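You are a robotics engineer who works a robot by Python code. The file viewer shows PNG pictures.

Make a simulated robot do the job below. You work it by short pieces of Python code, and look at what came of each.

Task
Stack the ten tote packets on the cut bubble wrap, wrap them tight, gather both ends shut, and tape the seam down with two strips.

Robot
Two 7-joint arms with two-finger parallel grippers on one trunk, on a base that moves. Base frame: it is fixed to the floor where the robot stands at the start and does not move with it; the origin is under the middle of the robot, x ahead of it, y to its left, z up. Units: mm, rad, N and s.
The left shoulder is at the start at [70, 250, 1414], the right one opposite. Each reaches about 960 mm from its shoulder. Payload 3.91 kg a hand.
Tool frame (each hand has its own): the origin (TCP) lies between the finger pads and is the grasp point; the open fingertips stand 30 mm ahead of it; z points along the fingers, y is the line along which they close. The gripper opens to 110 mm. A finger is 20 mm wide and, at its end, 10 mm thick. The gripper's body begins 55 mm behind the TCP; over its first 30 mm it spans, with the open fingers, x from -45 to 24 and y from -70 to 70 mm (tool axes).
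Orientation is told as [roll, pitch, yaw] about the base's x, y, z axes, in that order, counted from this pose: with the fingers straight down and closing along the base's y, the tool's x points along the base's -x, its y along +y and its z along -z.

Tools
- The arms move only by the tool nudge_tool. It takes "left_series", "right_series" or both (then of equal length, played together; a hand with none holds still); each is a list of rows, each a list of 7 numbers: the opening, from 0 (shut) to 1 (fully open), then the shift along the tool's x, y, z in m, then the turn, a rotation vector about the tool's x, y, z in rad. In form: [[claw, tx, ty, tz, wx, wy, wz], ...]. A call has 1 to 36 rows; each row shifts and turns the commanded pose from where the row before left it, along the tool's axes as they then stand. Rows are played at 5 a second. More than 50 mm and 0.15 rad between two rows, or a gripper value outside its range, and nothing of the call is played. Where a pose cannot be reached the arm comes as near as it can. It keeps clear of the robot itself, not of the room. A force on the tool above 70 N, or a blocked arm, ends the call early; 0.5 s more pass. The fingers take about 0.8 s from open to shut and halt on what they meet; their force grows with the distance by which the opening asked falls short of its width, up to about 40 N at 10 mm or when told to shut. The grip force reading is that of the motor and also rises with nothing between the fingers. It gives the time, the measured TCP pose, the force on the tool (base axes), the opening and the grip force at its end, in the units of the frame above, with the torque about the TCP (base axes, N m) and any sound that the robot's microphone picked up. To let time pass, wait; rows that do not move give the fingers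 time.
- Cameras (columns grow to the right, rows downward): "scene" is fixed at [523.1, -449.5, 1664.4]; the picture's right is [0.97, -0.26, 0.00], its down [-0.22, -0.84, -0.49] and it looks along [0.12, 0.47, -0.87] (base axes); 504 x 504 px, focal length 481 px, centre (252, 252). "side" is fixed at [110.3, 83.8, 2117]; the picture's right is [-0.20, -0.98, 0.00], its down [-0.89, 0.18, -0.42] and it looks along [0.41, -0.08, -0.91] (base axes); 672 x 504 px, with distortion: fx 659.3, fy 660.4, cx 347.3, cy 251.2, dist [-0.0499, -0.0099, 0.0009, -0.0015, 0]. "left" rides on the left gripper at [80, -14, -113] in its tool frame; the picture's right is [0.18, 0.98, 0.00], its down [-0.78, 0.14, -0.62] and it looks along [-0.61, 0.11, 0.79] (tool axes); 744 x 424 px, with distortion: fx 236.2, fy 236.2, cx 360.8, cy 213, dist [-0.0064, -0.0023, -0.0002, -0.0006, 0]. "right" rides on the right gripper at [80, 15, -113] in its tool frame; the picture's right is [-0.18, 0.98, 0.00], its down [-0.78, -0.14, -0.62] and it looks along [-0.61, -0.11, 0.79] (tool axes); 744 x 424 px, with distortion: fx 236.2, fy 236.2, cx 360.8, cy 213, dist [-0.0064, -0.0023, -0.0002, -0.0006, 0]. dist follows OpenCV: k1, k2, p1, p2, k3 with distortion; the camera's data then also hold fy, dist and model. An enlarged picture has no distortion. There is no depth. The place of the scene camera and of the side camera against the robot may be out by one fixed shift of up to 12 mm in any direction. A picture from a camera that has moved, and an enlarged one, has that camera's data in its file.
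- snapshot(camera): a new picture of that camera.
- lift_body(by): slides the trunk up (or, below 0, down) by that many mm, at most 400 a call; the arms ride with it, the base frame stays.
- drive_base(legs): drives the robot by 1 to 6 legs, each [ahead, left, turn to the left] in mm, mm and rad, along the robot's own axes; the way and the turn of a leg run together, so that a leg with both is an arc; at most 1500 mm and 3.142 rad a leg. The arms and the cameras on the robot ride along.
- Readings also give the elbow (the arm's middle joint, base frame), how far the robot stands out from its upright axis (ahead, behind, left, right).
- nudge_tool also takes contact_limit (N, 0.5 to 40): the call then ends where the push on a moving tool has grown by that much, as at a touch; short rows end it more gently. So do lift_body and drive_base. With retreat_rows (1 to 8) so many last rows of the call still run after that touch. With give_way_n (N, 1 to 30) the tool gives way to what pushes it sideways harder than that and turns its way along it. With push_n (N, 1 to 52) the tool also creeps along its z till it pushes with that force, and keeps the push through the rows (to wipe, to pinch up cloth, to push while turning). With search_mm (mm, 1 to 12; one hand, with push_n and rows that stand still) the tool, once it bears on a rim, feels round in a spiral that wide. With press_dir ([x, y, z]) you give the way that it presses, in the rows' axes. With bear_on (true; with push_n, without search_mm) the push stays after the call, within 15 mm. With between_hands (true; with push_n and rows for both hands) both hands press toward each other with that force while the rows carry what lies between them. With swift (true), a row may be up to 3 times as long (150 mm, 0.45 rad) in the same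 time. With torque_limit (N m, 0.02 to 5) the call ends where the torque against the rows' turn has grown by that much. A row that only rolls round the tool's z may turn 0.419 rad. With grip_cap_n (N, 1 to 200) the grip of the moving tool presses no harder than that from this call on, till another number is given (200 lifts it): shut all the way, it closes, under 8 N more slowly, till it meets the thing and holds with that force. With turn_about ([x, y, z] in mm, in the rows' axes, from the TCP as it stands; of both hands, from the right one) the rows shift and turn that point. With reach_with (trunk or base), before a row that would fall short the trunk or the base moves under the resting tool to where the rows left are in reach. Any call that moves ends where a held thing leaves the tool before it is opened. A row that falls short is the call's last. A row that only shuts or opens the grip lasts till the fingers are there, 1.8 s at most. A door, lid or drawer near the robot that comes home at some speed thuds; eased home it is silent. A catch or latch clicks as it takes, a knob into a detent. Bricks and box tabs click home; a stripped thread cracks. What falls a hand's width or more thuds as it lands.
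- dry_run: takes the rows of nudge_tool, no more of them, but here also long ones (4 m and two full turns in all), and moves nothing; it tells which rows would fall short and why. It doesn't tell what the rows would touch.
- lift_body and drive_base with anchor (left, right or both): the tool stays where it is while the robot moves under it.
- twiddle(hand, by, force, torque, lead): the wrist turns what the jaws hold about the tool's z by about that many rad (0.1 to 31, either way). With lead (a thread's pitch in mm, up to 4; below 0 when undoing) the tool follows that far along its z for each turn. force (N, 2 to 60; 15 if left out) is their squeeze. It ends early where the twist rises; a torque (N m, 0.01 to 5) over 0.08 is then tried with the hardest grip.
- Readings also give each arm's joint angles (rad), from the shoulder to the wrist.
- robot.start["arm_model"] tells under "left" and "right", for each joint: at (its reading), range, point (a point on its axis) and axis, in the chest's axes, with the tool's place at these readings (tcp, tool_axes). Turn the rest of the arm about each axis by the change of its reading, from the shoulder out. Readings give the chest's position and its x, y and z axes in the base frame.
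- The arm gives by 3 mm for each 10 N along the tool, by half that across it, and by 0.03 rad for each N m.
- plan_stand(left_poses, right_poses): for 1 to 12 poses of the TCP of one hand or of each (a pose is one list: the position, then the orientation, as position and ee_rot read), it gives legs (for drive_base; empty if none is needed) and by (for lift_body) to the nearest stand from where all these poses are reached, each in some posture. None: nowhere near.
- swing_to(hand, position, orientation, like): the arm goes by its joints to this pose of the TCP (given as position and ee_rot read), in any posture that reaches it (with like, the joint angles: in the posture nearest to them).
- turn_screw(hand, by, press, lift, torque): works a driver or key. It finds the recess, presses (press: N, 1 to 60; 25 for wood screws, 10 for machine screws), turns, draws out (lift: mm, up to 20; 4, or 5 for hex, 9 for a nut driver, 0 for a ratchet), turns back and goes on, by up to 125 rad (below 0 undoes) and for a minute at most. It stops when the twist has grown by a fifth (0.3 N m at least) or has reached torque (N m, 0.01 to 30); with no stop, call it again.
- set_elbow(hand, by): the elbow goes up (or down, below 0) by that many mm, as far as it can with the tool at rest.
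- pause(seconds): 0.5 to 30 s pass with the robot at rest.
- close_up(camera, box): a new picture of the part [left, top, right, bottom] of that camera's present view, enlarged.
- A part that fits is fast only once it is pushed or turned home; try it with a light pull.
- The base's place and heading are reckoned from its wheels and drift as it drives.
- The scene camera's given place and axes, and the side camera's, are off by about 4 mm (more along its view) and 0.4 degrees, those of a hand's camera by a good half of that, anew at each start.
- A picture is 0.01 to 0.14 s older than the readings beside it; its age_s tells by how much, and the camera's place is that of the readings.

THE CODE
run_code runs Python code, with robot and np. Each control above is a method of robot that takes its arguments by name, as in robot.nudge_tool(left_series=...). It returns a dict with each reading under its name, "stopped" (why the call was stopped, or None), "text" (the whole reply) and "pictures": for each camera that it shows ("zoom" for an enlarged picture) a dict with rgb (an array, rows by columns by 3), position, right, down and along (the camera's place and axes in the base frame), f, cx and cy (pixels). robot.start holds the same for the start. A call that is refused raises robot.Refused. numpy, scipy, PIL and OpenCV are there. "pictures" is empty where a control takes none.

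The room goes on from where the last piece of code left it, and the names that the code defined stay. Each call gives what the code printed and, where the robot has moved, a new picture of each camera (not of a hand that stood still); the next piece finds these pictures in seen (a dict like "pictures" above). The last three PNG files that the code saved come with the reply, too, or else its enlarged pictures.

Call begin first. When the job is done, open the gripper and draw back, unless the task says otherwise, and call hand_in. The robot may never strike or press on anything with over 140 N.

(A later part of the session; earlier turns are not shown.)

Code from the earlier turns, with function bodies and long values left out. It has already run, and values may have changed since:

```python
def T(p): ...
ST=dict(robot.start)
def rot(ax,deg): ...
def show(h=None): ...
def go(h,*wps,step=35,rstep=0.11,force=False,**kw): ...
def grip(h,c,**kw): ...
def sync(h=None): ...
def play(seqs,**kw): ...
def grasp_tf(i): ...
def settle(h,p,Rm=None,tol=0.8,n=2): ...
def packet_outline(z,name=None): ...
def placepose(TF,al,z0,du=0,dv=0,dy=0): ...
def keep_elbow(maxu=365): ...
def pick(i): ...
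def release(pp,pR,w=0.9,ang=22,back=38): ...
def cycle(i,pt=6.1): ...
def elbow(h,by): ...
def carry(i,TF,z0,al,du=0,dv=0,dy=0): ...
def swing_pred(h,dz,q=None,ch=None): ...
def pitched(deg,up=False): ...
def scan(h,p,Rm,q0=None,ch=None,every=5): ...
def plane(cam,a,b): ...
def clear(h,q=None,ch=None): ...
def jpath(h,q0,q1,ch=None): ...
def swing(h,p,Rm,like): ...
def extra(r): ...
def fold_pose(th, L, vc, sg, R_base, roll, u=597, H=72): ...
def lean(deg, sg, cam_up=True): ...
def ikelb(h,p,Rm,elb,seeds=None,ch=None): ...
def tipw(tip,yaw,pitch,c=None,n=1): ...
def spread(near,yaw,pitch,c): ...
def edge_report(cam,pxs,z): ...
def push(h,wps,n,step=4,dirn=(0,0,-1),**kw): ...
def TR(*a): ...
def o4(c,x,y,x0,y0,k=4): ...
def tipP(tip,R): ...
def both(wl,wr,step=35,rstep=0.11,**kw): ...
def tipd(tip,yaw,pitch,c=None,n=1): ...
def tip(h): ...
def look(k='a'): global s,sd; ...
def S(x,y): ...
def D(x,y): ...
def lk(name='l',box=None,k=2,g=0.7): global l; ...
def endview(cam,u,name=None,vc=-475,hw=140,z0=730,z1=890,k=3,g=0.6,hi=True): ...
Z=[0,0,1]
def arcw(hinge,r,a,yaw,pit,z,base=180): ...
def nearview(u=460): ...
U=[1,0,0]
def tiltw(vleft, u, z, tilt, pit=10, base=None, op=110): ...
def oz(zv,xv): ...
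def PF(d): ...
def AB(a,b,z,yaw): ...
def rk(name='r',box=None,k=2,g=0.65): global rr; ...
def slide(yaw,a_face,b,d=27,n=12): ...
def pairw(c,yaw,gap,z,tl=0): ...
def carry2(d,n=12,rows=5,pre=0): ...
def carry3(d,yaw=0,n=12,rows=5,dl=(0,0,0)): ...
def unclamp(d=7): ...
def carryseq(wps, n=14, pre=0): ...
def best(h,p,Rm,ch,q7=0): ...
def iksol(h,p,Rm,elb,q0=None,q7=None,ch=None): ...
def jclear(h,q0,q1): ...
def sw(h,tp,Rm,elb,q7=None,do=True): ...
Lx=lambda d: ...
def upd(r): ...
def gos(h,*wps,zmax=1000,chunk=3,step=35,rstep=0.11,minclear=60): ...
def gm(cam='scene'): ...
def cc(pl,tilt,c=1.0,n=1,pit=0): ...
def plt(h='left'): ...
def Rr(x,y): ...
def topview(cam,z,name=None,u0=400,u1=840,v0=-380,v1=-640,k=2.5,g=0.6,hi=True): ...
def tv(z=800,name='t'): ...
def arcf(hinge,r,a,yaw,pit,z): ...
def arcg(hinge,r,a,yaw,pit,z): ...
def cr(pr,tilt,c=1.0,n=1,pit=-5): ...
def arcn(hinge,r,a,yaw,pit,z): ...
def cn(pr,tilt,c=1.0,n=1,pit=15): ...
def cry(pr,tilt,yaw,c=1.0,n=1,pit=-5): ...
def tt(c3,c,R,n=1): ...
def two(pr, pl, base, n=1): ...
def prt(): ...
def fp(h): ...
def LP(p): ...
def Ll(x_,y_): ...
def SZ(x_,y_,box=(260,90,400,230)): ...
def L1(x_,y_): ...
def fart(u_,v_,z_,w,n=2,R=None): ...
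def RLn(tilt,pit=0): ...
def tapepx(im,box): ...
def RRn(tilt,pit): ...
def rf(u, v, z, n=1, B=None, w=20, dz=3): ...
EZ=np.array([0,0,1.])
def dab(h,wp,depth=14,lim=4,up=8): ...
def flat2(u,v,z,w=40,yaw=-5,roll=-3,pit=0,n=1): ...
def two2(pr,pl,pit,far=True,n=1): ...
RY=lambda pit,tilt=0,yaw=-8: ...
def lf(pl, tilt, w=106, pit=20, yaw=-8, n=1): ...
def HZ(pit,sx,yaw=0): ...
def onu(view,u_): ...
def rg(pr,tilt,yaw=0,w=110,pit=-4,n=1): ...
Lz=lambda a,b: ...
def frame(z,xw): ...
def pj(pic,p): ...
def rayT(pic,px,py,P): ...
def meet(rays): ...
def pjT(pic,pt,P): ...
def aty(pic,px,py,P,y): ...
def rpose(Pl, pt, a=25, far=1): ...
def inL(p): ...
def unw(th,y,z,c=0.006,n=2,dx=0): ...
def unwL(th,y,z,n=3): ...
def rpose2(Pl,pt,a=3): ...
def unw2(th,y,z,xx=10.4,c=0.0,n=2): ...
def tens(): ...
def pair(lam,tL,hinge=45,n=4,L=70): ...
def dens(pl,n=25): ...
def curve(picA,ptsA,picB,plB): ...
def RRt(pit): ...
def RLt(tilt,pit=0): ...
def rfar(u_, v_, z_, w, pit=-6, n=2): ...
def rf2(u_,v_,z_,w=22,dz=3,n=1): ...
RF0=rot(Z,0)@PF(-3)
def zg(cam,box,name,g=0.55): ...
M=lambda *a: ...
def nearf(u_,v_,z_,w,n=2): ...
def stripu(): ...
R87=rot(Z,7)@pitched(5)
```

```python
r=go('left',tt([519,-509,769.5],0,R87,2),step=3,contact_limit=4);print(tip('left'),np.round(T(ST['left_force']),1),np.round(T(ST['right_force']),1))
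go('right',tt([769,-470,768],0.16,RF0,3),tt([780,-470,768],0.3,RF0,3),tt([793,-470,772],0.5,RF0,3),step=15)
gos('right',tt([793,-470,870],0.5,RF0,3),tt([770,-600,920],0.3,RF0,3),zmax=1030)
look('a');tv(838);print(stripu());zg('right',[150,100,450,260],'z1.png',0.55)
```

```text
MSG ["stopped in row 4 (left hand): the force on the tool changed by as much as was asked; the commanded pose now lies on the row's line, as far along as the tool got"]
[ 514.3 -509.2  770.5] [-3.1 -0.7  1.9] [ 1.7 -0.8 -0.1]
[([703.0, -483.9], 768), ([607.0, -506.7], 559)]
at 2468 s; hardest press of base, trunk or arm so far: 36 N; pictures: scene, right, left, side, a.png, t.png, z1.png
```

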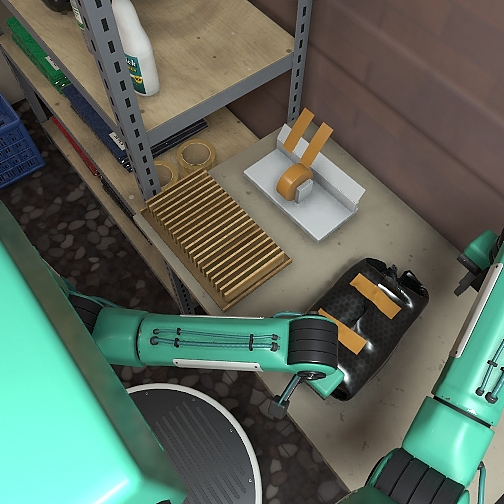

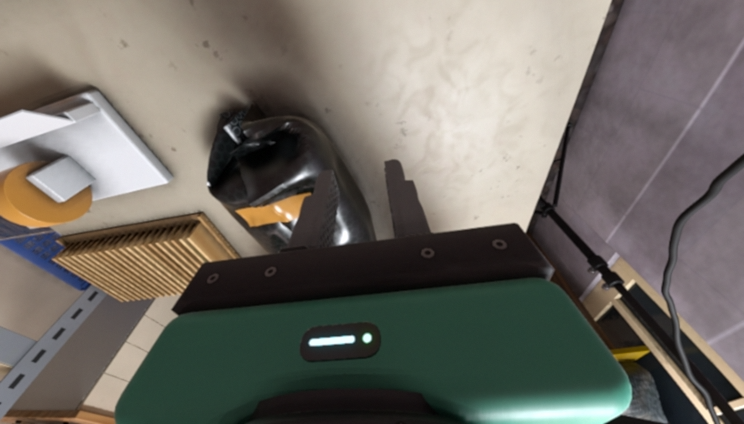

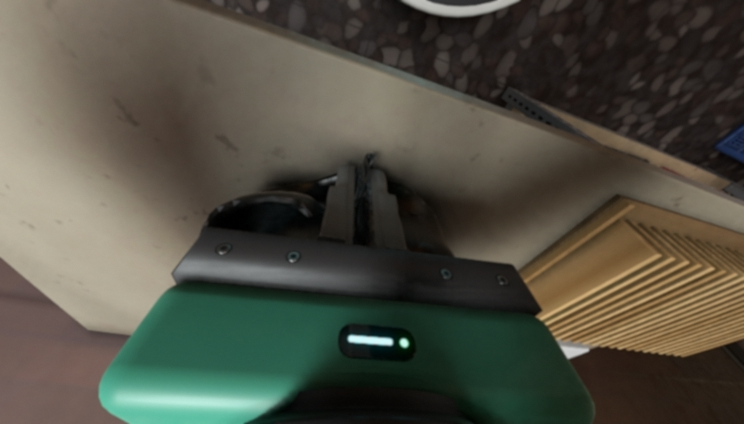

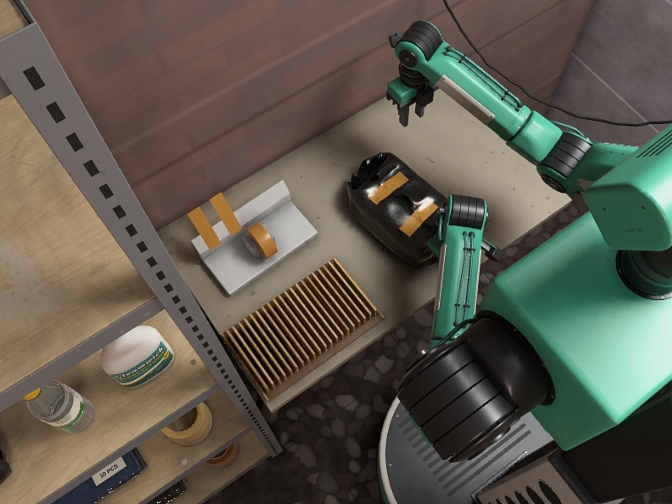

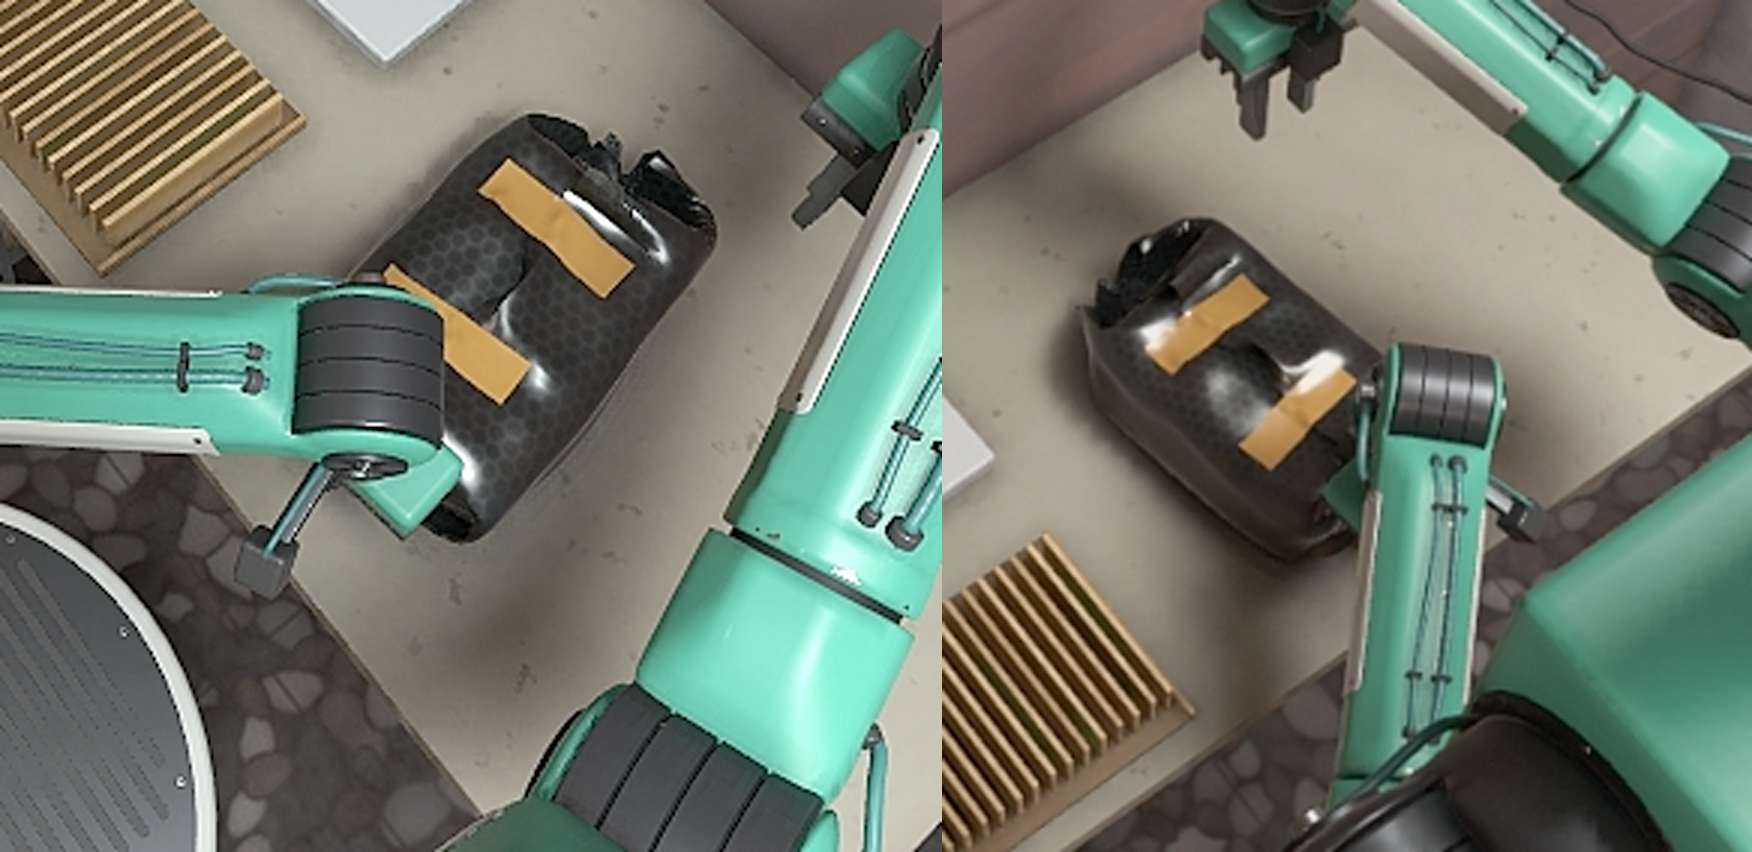

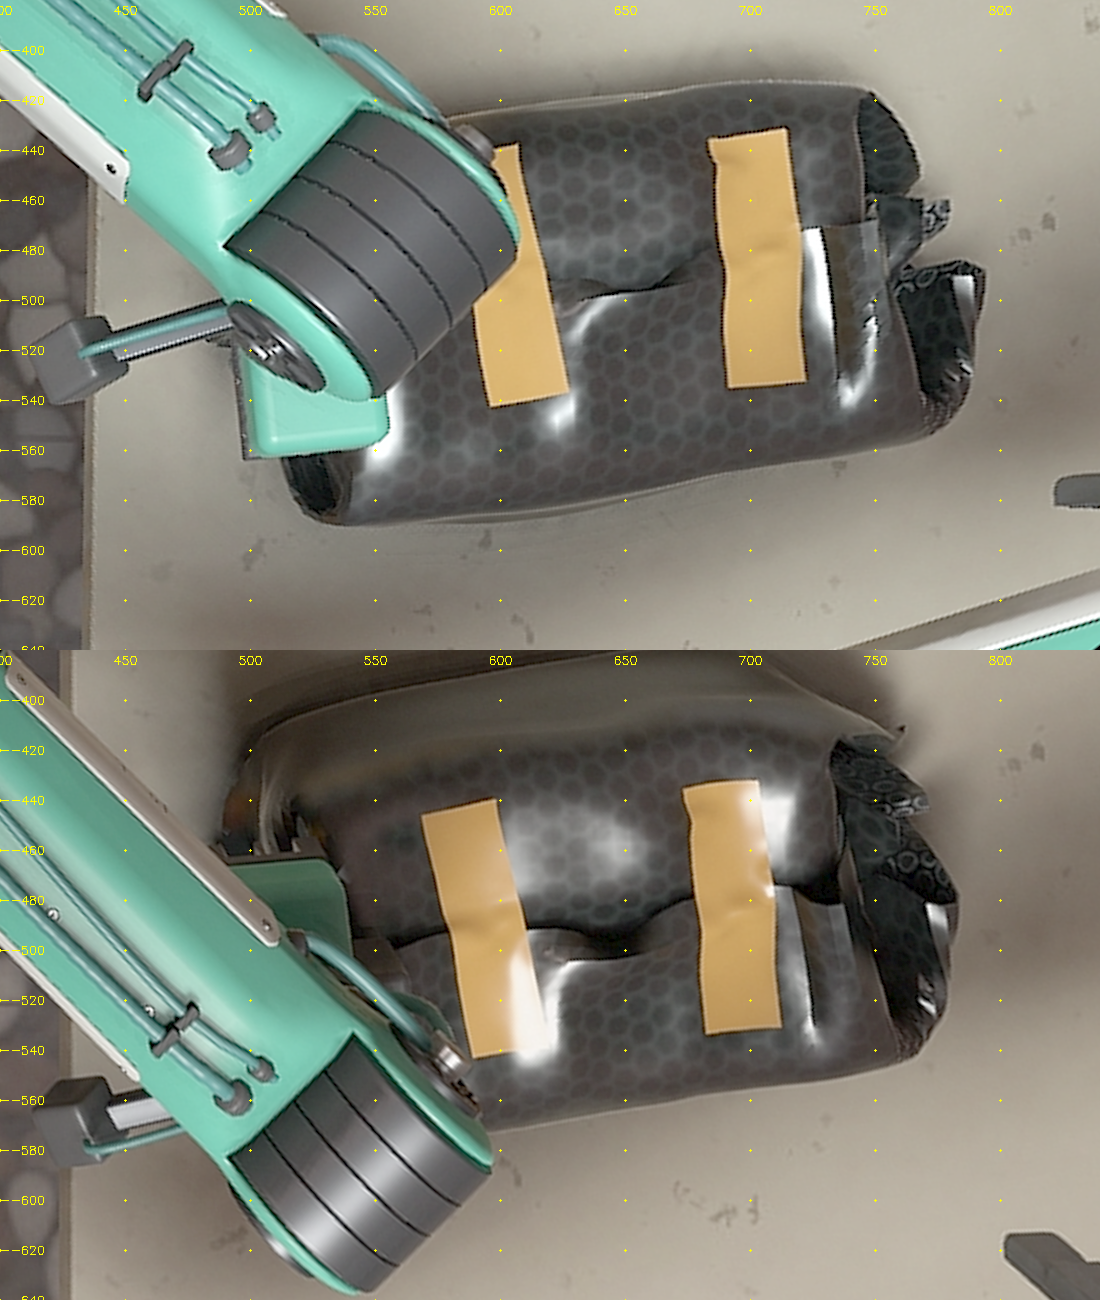

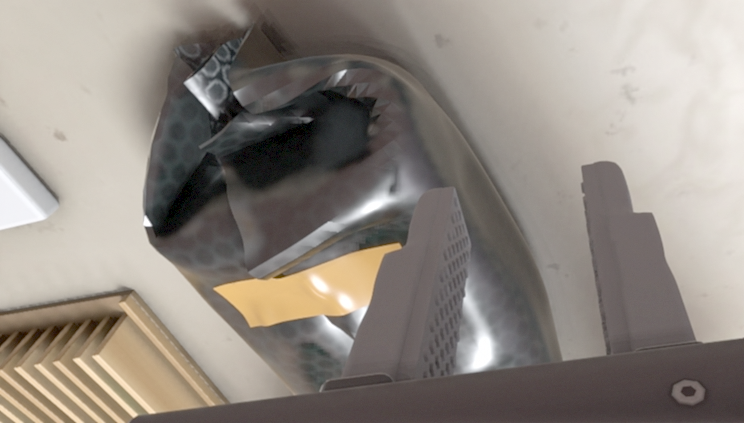

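```python
show('left'); show('right')
RD=rot(Z,4)@PF(-1)
gos('right',tt([715,-520,900],0.15,RD,2),tt([698,-483,875],12/110,RD,2),zmax=1030)
for w_ in (12,44,76):
    dab('right',tt([698,-483,853],w_/110,RD,3),depth=22,lim=6,up=16)
    print(np.round(T(ST['left_force']),1),ST['left_width'])
gos('right',tt([700,-490,885],0.3,RD,2),tt([760,-610,920],0.3,RF0,3),zmax=1030)
look('a');print(stripu());zg('scene',[320,250,440,370],'z1.png',0.7);zg('left',[220,70,520,250],'z2.png',0.55)
```

```text
left p [ 514.6 -508.9  799.2] z [0.09, 0.01, -1.0] y [-0.13, 0.99, -0.0] w 9.0 g 39.9 F [-0.6 -0.7  3.8] elb [ 230.5 -255.   944.9] q [0.05, -0.16, -0.76, 1.6, -0.14, -1.69, 0.88] {'table': 88}
right p [ 772.6 -597.7  950.9] z [-0.05, 0.01, -1.0] y [-0.0, -1.0, -0.01] w 33.0 g 0.0 F [ 0.   0.  -0.6] elb [ 446.7 -727.9 1032.5] q [0.65, 0.14, -0.41, 1.37, 0.4, -1.97, -2.75] {'wall': 58}
MSG ["stopped in row 8 (right hand): the force on the tool changed by as much as was asked; the commanded pose now lies on the row's line, as far along as the tool got"]
dab [ 698. -490.] z 839.5 F [-0.4  0.1  3.1] True
[-1.4 -0.2  1. ] 8.8
MSG ["stopped in row 8 (right hand): the force on the tool changed by as much as was asked; the commanded pose now lies on the row's line, as far along as the tool got"]
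dab [ 700. -507.] z 839.5 F [-0.7 -0.5  2.3] True
[-0.3 -0.2  1.4] 8.8
MSG ["stopped in row 8 (right hand): the force on the tool changed by as much as was asked; the commanded pose now lies on the row's line, as far along as the tool got"]
dab [ 702. -521.] z 839.4 F [ 0.5 -0.2  2.9] True
[-0.8  0.2  1.1] 8.7
[([704.9, -483.5], 776), ([609.2, -505.9], 562)]
at 2485 s; hardest press of base, trunk or arm so far: 36 N; pictures: scene, right, side, a.png, z1.png, z2.png
```

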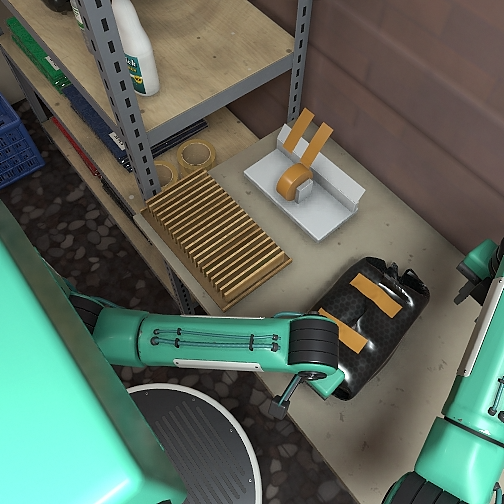

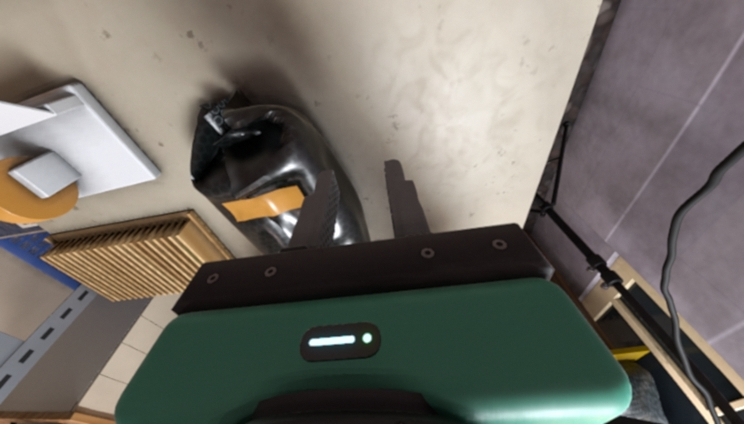

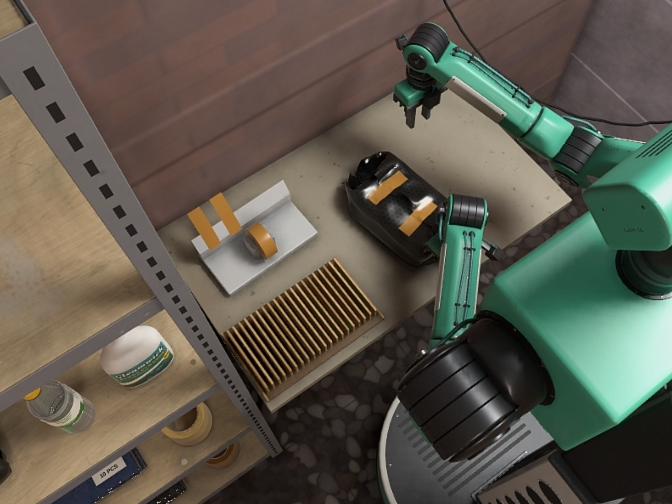

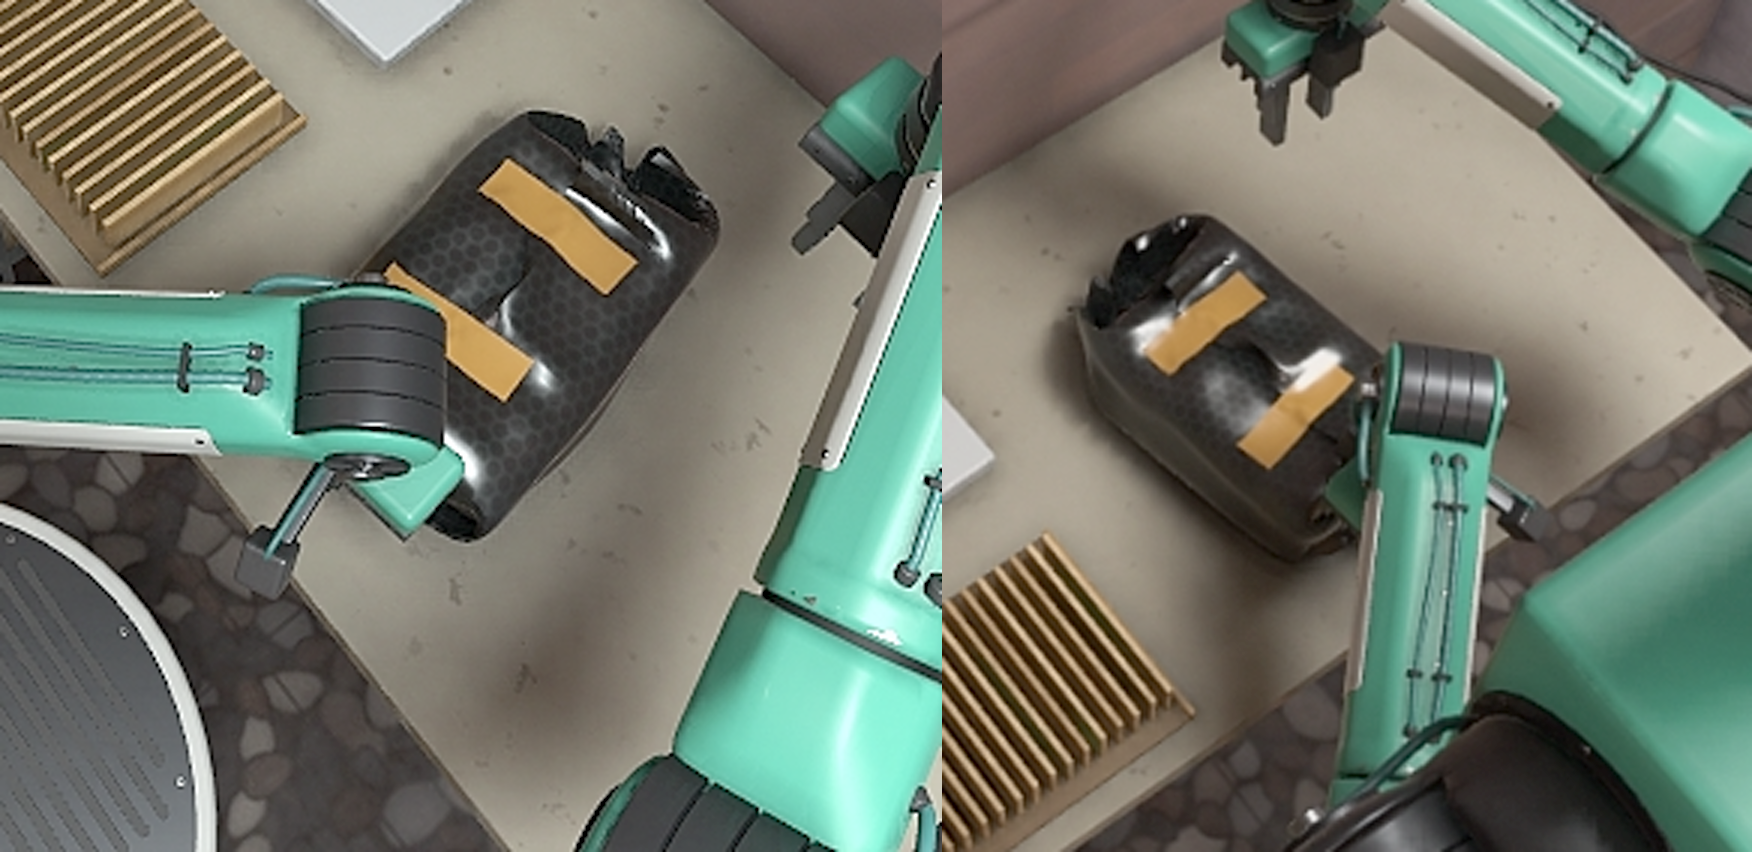

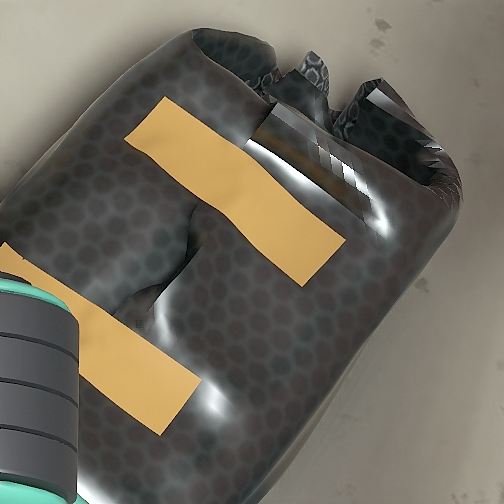

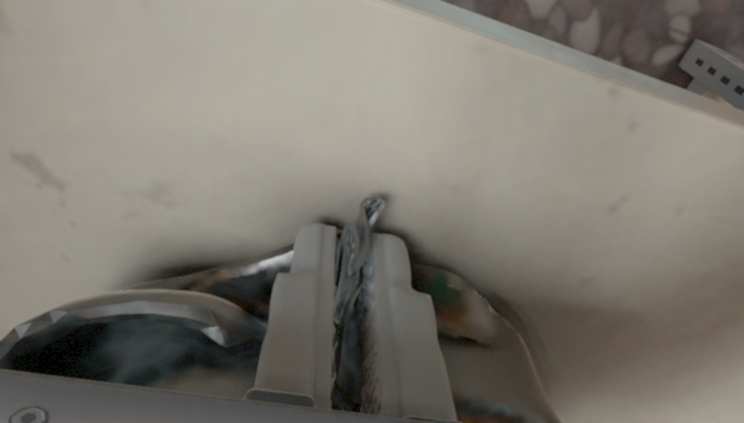

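```python
ax=np.array([np.cos(np.radians(7)),np.sin(np.radians(7)),0]);c0=np.array([517,-508.5,769.5])
go('left',tt(c0,0.11,R87,3),tt(c0,0.16,R87,4),tt(c0-ax*8,0.22,R87,4),tt(c0-ax*25,0.3,R87,4),tt(c0-ax*50+EZ*3,0.4,R87,4),tt(c0-ax*70+EZ*25,0.5,R87,3),step=15)
gos('left',tt([440,-505,830],1.0,rot(Z,7)@pitched(30),3),zmax=960)
upd(robot.pause(seconds=2))
look('a');zA=zg('left',[260,95,460,240],'z1.png',0.55);zC=zg('scene',[262,318,362,418],'z3.png',0.6);show('left')
```

```text
left p [ 426.3 -506.6  856.2] z [0.5, 0.06, -0.87] y [-0.12, 0.99, 0.0] w 110.1 g 0.0 F [-0.5  0.   0.3] elb [ 153.6 -201.3  936.4] q [-0.12, -0.02, -1.1, 1.9, -0.61, -1.63, 1.1] {}
at 2494 s; hardest press of base, trunk or arm so far: 36 N; pictures: scene, left, side, a.png, z1.png, z3.png
```

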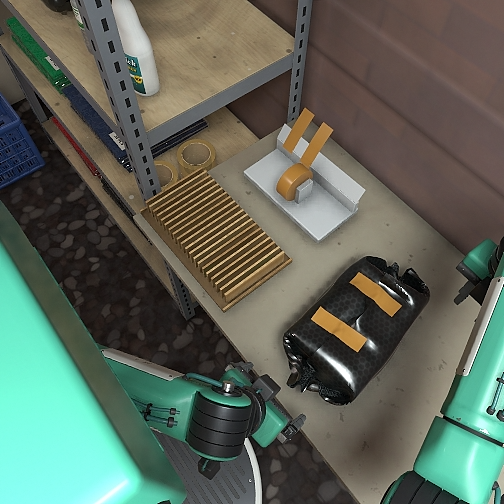

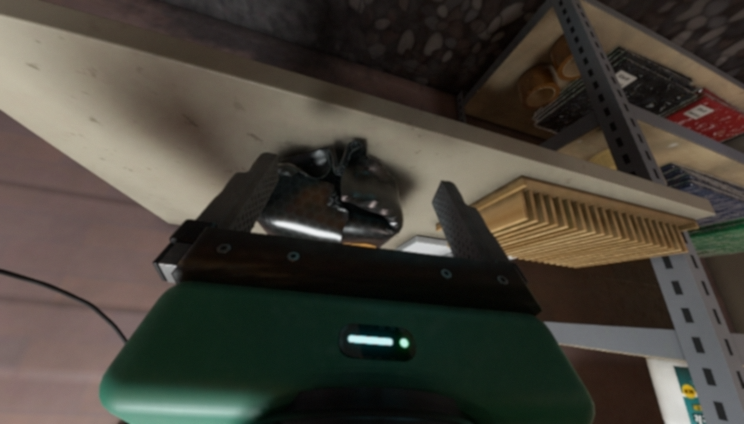

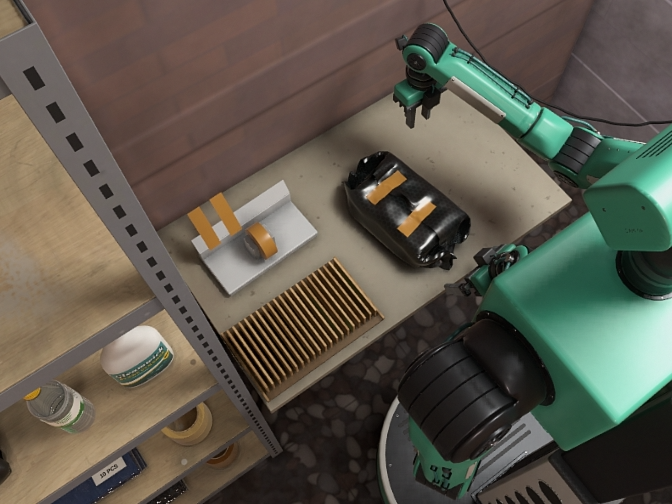

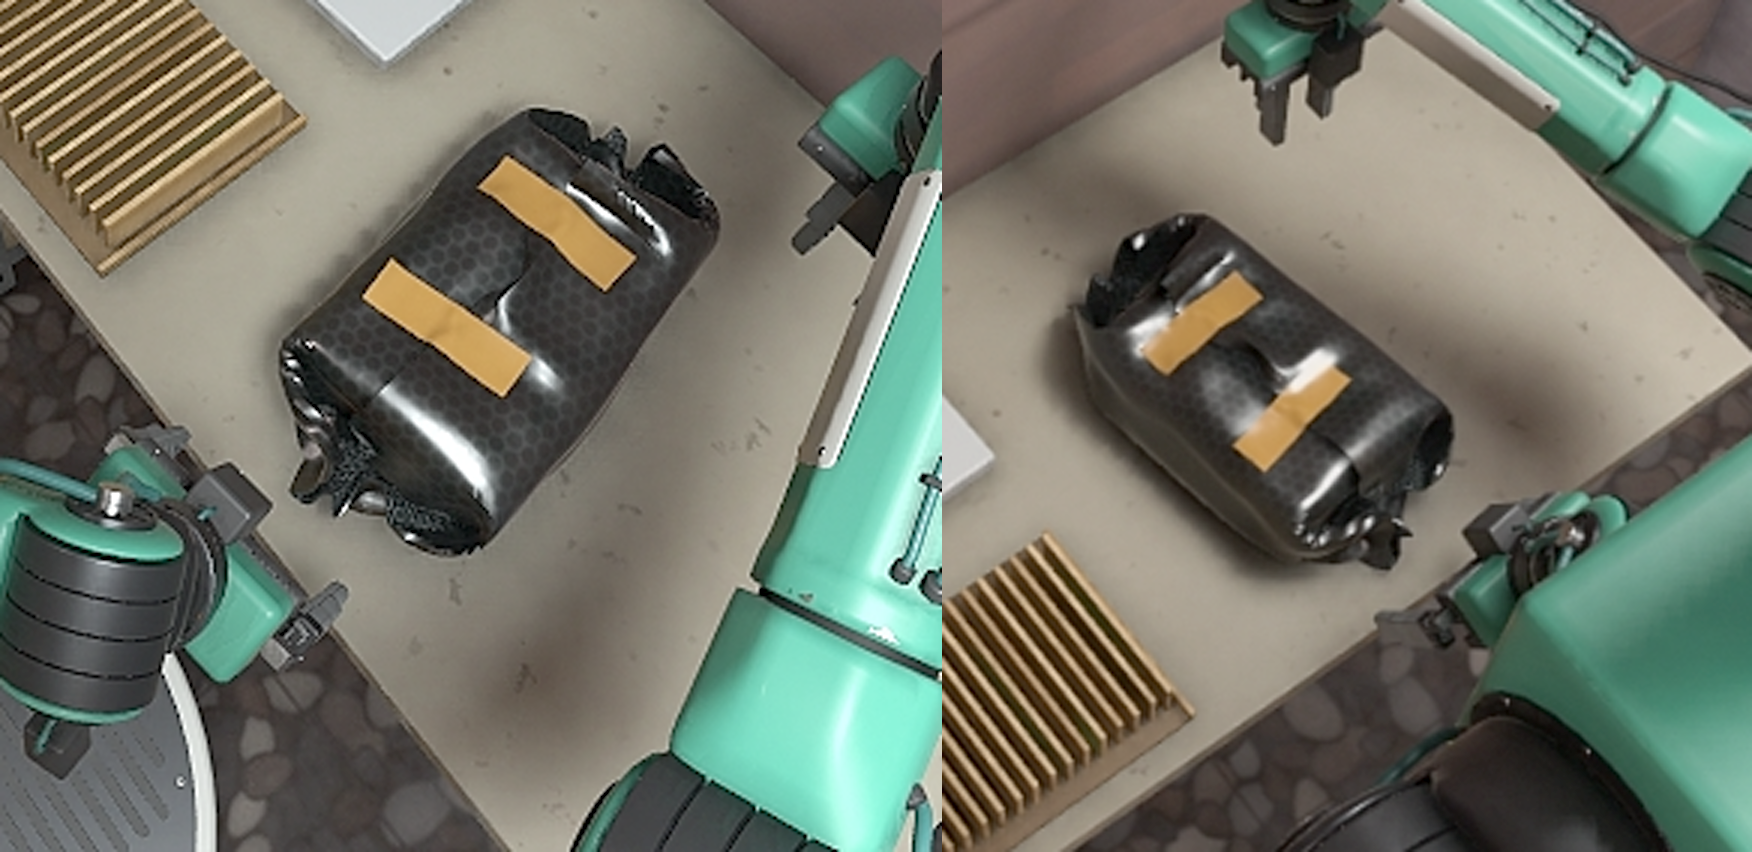

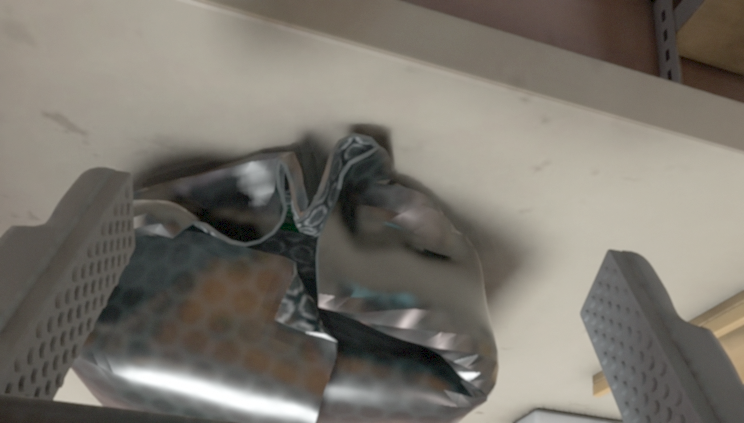

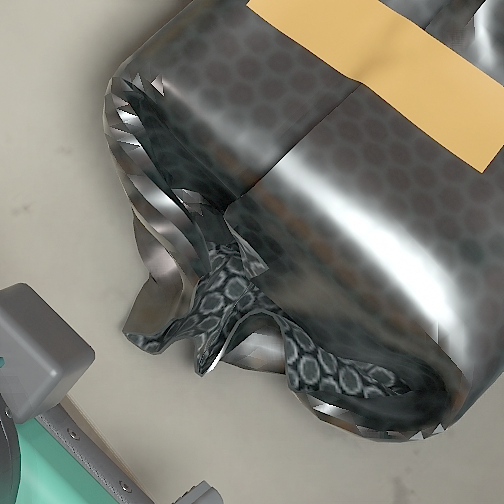

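```python
gos('left',tt([450,-560,850],1.0,rot(Z,15)@pitched(15),3),zmax=960)
zB=zg('left',[270,80,490,240],'z1.png',0.55)
gos('left',tt([445,-515,805],1.0,rot(Z,7)@pitched(42),3),zmax=960)
zD=zg('left',[265,110,465,245],'z2.png',0.55)
gos('right',tt([780,-540,900],1.0,rot(Z,2)@PF(-8),3),tt([780,-480,880],1.0,rot(Z,2)@PF(-10),3),zmax=1030)
zE=zg('right',[250,90,470,245],'z3.png',0.5)
show('left');show('right')
```

```text
left p [ 423.5 -517.5  829.5] z [0.67, 0.08, -0.74] y [-0.12, 0.99, 0.0] w 110.1 g 0.0 F [0.5 0.4 0.5] elb [ 498.9 -248.1 1085. ] q [0.92, -0.14, -2.21, 1.77, 0.29, -1.83, 2.38] {'table': 119}
right p [ 784.7 -480.   910.5] z [-0.17, -0.01, -0.99] y [0.04, -1.0, 0.0] w 109.9 g 0.0 F [0.9 0.1 0.1] elb [ 508.1 -685.2 1087.2] q [0.87, 0.06, -0.82, 1.01, 0.72, -1.79, -2.53] {'wall': 32}
at 2501 s; hardest press of base, trunk or arm so far: 36 N; pictures: scene, right, left, side, z1.png, z2.png, z3.png
```

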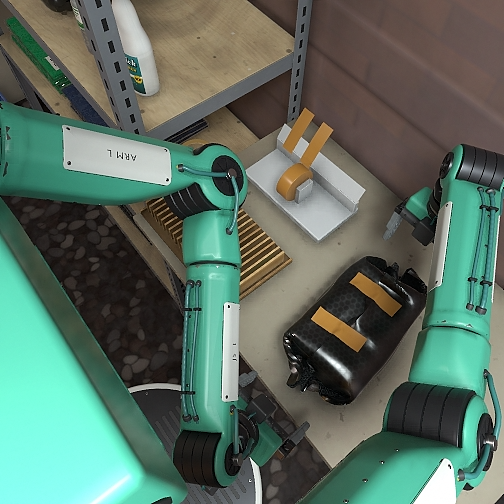

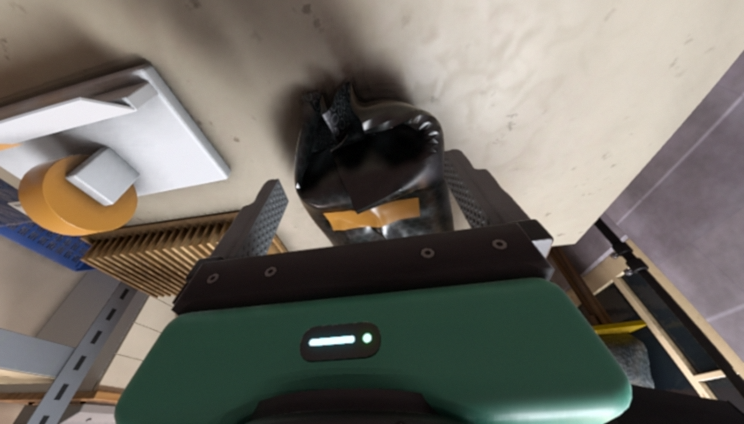

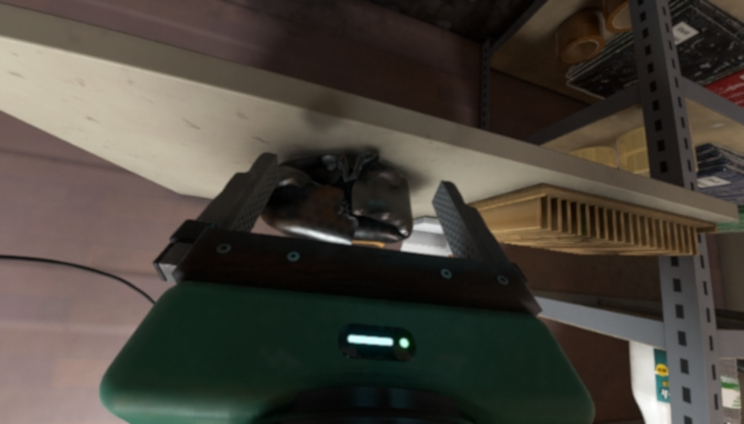

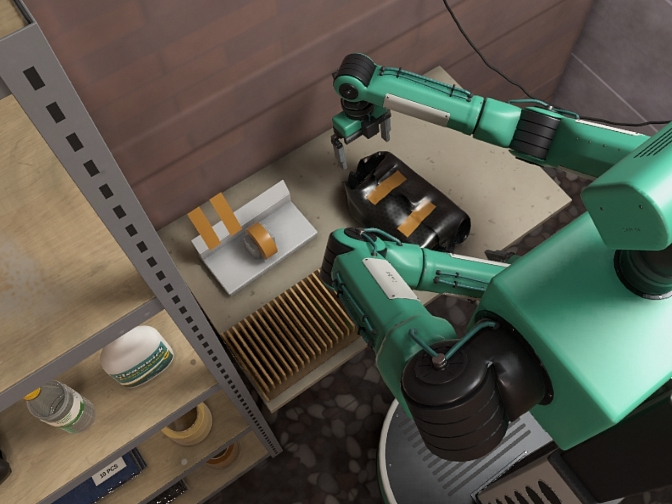

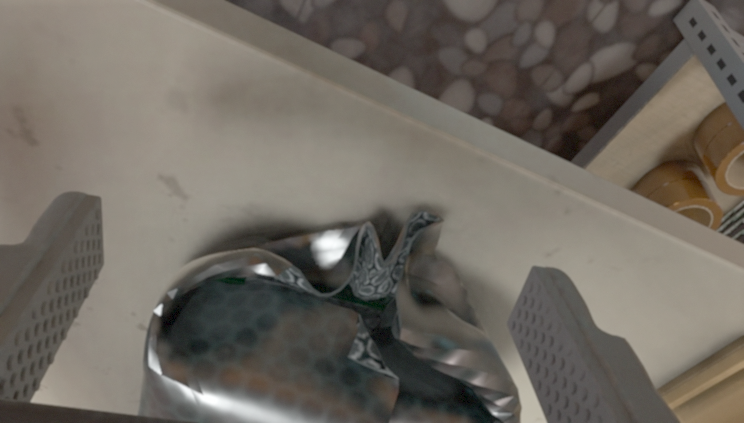

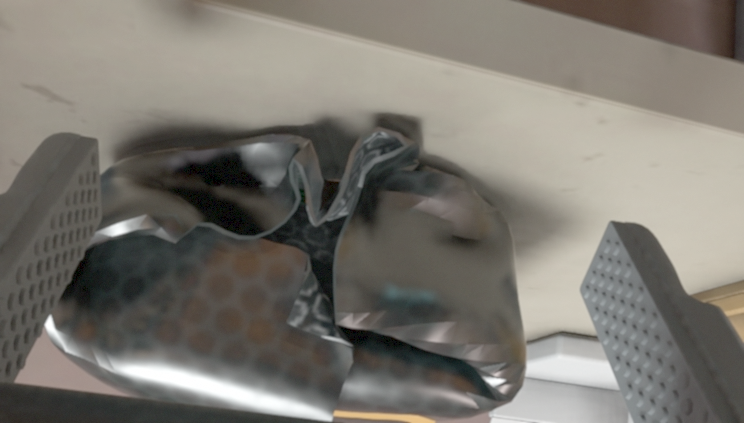

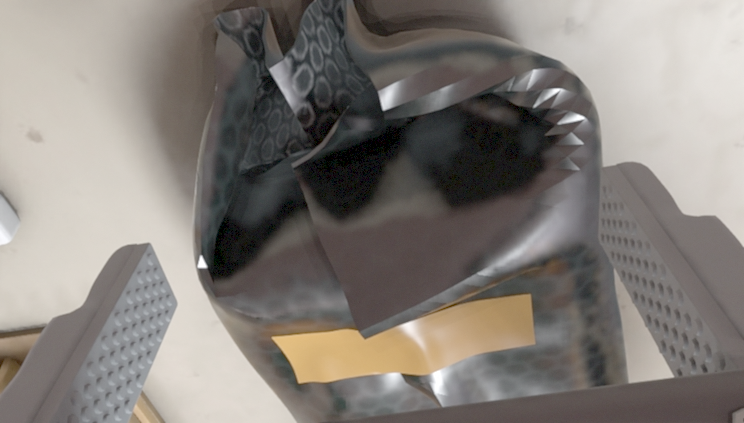

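```python
gos('right',tt([770,-600,900],0.5,rot(Z,0)@rot(U,25)@PF(-5),3),zmax=1030)
zF=zg('right',[170,60,450,260],'z1.png',0.5)
zG=zg('scene',[345,245,435,335],'z2.png',0.6)
zH=zg('side',[340,140,440,215],'z3.png',0.6)
show('right')
```

```text
right p [ 769.6 -611.3  926.2] z [-0.08, 0.42, -0.9] y [0.0, -0.9, -0.43] w 55.1 g 0.2 F [ 0.   0.  -1.4] elb [ 436.4 -811.6 1048. ] q [0.66, 0.36, -0.52, 1.31, 1.03, -1.67, -2.73] {'cable': 76, 'wall': 57}
at 2503 s; hardest press of base, trunk or arm so far: 36 N; pictures: scene, right, side, z1.png, z2.png, z3.png
```

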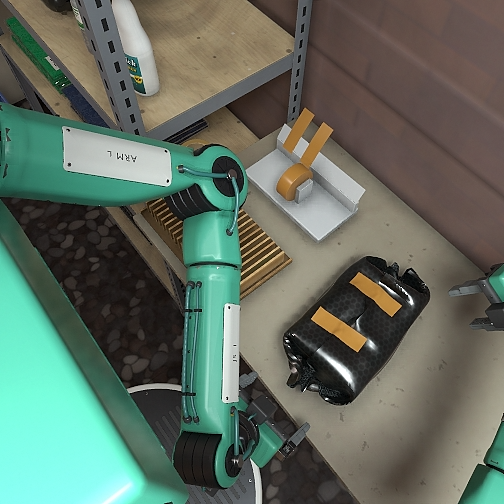

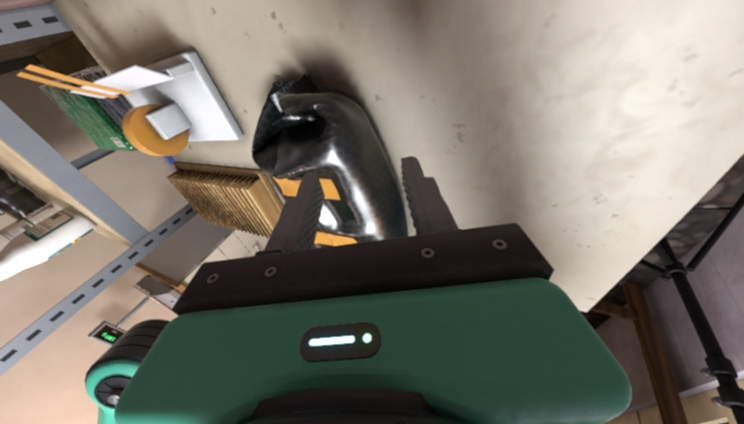

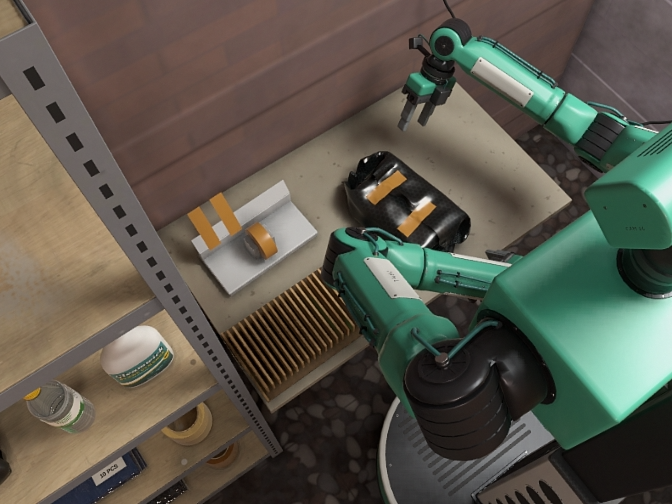

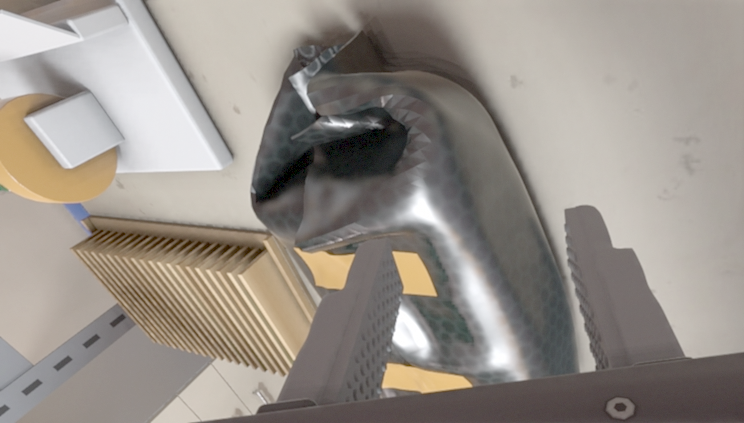

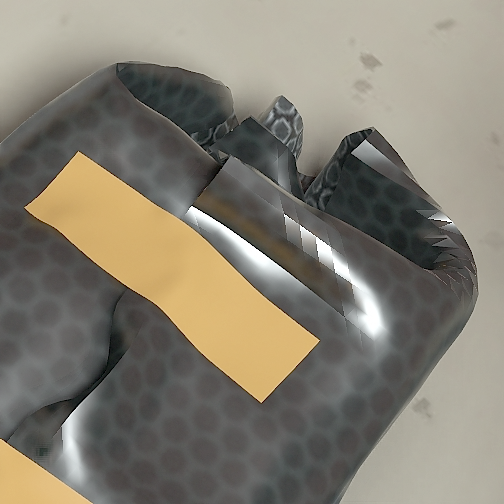

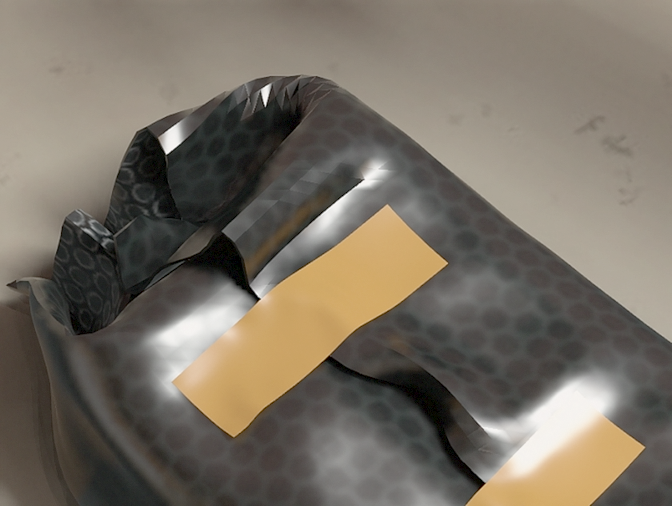

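```python
print('crest',M((zE,362,337),(zF,297,246)),M((zE,362,337),(zH,222,233)),M((zG,218,168),(zH,222,233)))
print('strip2 far-left corner',M((zE,272,336),(zH,172,382)),'far-right',M((zE,530,294),(zH,388,205)))
print('bulge');curve(zH,[(370,375),(410,385),(445,420)],zG,[(122,292),(113,325),(108,365),(75,398),(30,425)])
print('ear tips',M((zE,345,2),(zF,360,32)),M((zE,218,18),(zF,296,55)),'R ear top',M((zE,382,110),(zF,312,110)),'panel corner',M((zE,296,163),(zF,293,138)))
gos('left',tt([440,-480,850],1.0,pitched(25),3),tt([470,-360,900],1.0,pitched(15),3),zmax=960)
show('left');look('a');tv(800)
```

```text
crest (array([ 729.1, -468.4,  865.4]), [1.3, 1.3]) (array([ 727.1, -466.7,  864.7]), [1.4, 1.4]) (array([ 733.3, -468.6,  858.4]), [2.6, 2.6])
strip2 far-left corner (array([ 703.5, -428.6,  837.4]), [0.5, 0.5]) far-right (array([ 714.4, -527.6,  841.8]), [1.0, 1.0])
bulge
(370, 375) (array([ 673.6, -489.1,  822.7]), [0.1, 0.1])
(410, 385) (array([ 657.5, -492.4,  835.7]), [0.2, 0.2])
(445, 420) (array([ 638.5, -492.1,  839.5]), [0.0, 0.0])
ear tips (array([ 801.4, -475.4,  770.6]), [3.6, 3.6]) (array([ 798.7, -429.7,  773.7]), [1.4, 1.4]) R ear top (array([ 788.5, -484.2,  832.4]), [0.2, 0.2]) panel corner (array([ 769.8, -453.4,  823.3]), [0.2, 0.2])
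Traceback (most recent call last):
  File "code481", line 5, in <module>
    gos('left',tt([440,-480,850],1.0,pitched(25),3),tt([470,-360,900],1.0,pitched(15),3),zmax=960)
    ~~~^^^^^^^^^^^^^^^^^^^^^^^^^^^^^^^^^^^^^^^^^^^^^^^^^^^^^^^^^^^^^^^^^^^^^^^^^^^^^^^^^^^^^^^^^^^
  File "code235", line 16, in gos
    tuck();check(h,sq[i:i+chunk]);r=play({h:sq[i:i+chunk]})
           ~~~~~^^^^^^^^^^^^^^^^^
  File "code31", line 44, in check
    if bad or em>4: raise Unsafe(f'{h} {bad} err {em:.1f} q {np.round(q,2).tolist()}')
                    ^^^^^^^^^^^^^^^^^^^^^^^^^^^^^^^^^^^^^^^^^^^^^^^^^^^^^^^^^^^^^^^^^^
Unsafe: left {'shelf': 6} err 0.0 q [1.19, 0.34, -2.04, 2.23, 0.64, -1.51, 2.09]
at 2504 s; hardest press of base, trunk or arm so far: 36 N; pictures: scene, left, side
```

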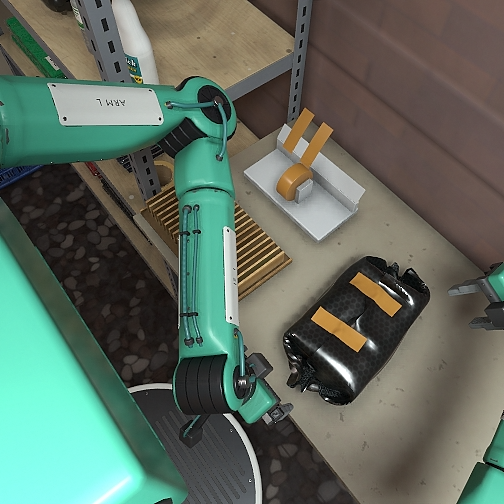

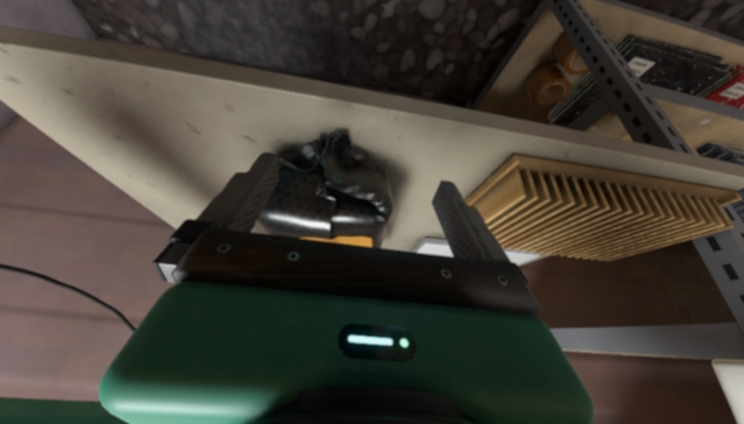

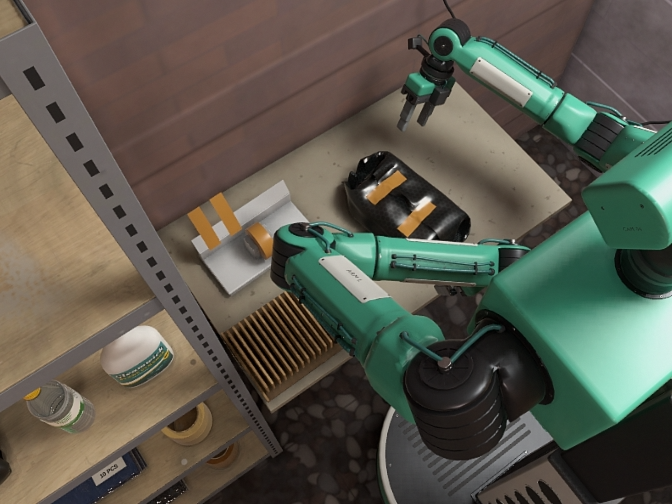

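```python
show('left')
e=T(ST['left_elbow']);elbow('left',950-e[2]);show('left')
RD=rot(Z,4)@PF(-3)
gos('right',tt([730,-520,905],0.1,RD,3),tt([703,-480,885],8/110,RD,3),zmax=1030)
go('right',tt([703,-480,847],8/110,RD,4),step=12)
go('right',tt([722,-478,846],8/110,RD,4),tt([745,-476,845],8/110,RD,4),step=6)
print(np.round(T(ST['right_force']),1),stripu())
go('right',tt([760,-474,838],8/110,RD,3),tt([767,-473,822],8/110,RD,3),step=6)
print(np.round(T(ST['right_force']),1),stripu())
go('right',tt([770,-473,870],8/110,RD,3))
gos('right',tt([780,-490,890],1.0,rot(Z,2)@PF(-10),3),zmax=1030)
zE=zg('right',[230,80,460,245],'z1.png',0.5)
gos('right',tt([770,-600,900],1.0,rot(U,20)@PF(-5),3),zmax=1030)
look('a');zH=zg('side',[335,135,445,220],'z3.png',0.6)
```

```text
left p [ 427.1 -478.9  878.1] z [0.42, -0.0, -0.91] y [0.0, 1.0, 0.0] w 110.1 g 0.1 F [ 0.6  0.1 -0.3] elb [ 539.4 -174.5 1130.3] q [1.06, 0.06, -2.07, 2.04, 0.51, -1.65, 2.2] {'shelf': 117}
left p [ 426.1 -480.3  877.1] z [0.42, 0.0, -0.91] y [-0.0, 1.0, 0.0] w 110.1 g 0.0 F [ 0.  -0.4  0.2] elb [ 307.5 -123.6  956.4] q [0.27, 0.18, -1.38, 2.03, -0.13, -1.82, 1.35] {}
[-0.3 -0.3  0.4] [([701.9, -452.3], 283), ([604.1, -488.2], 896)]
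[-0.8 -0.4  0.3] [([702.8, -456.1], 340), ([604.0, -488.0], 891)]
at 2519 s; hardest press of base, trunk or arm so far: 36 N; pictures: scene, right, side, z1.png, a.png, z3.png
```

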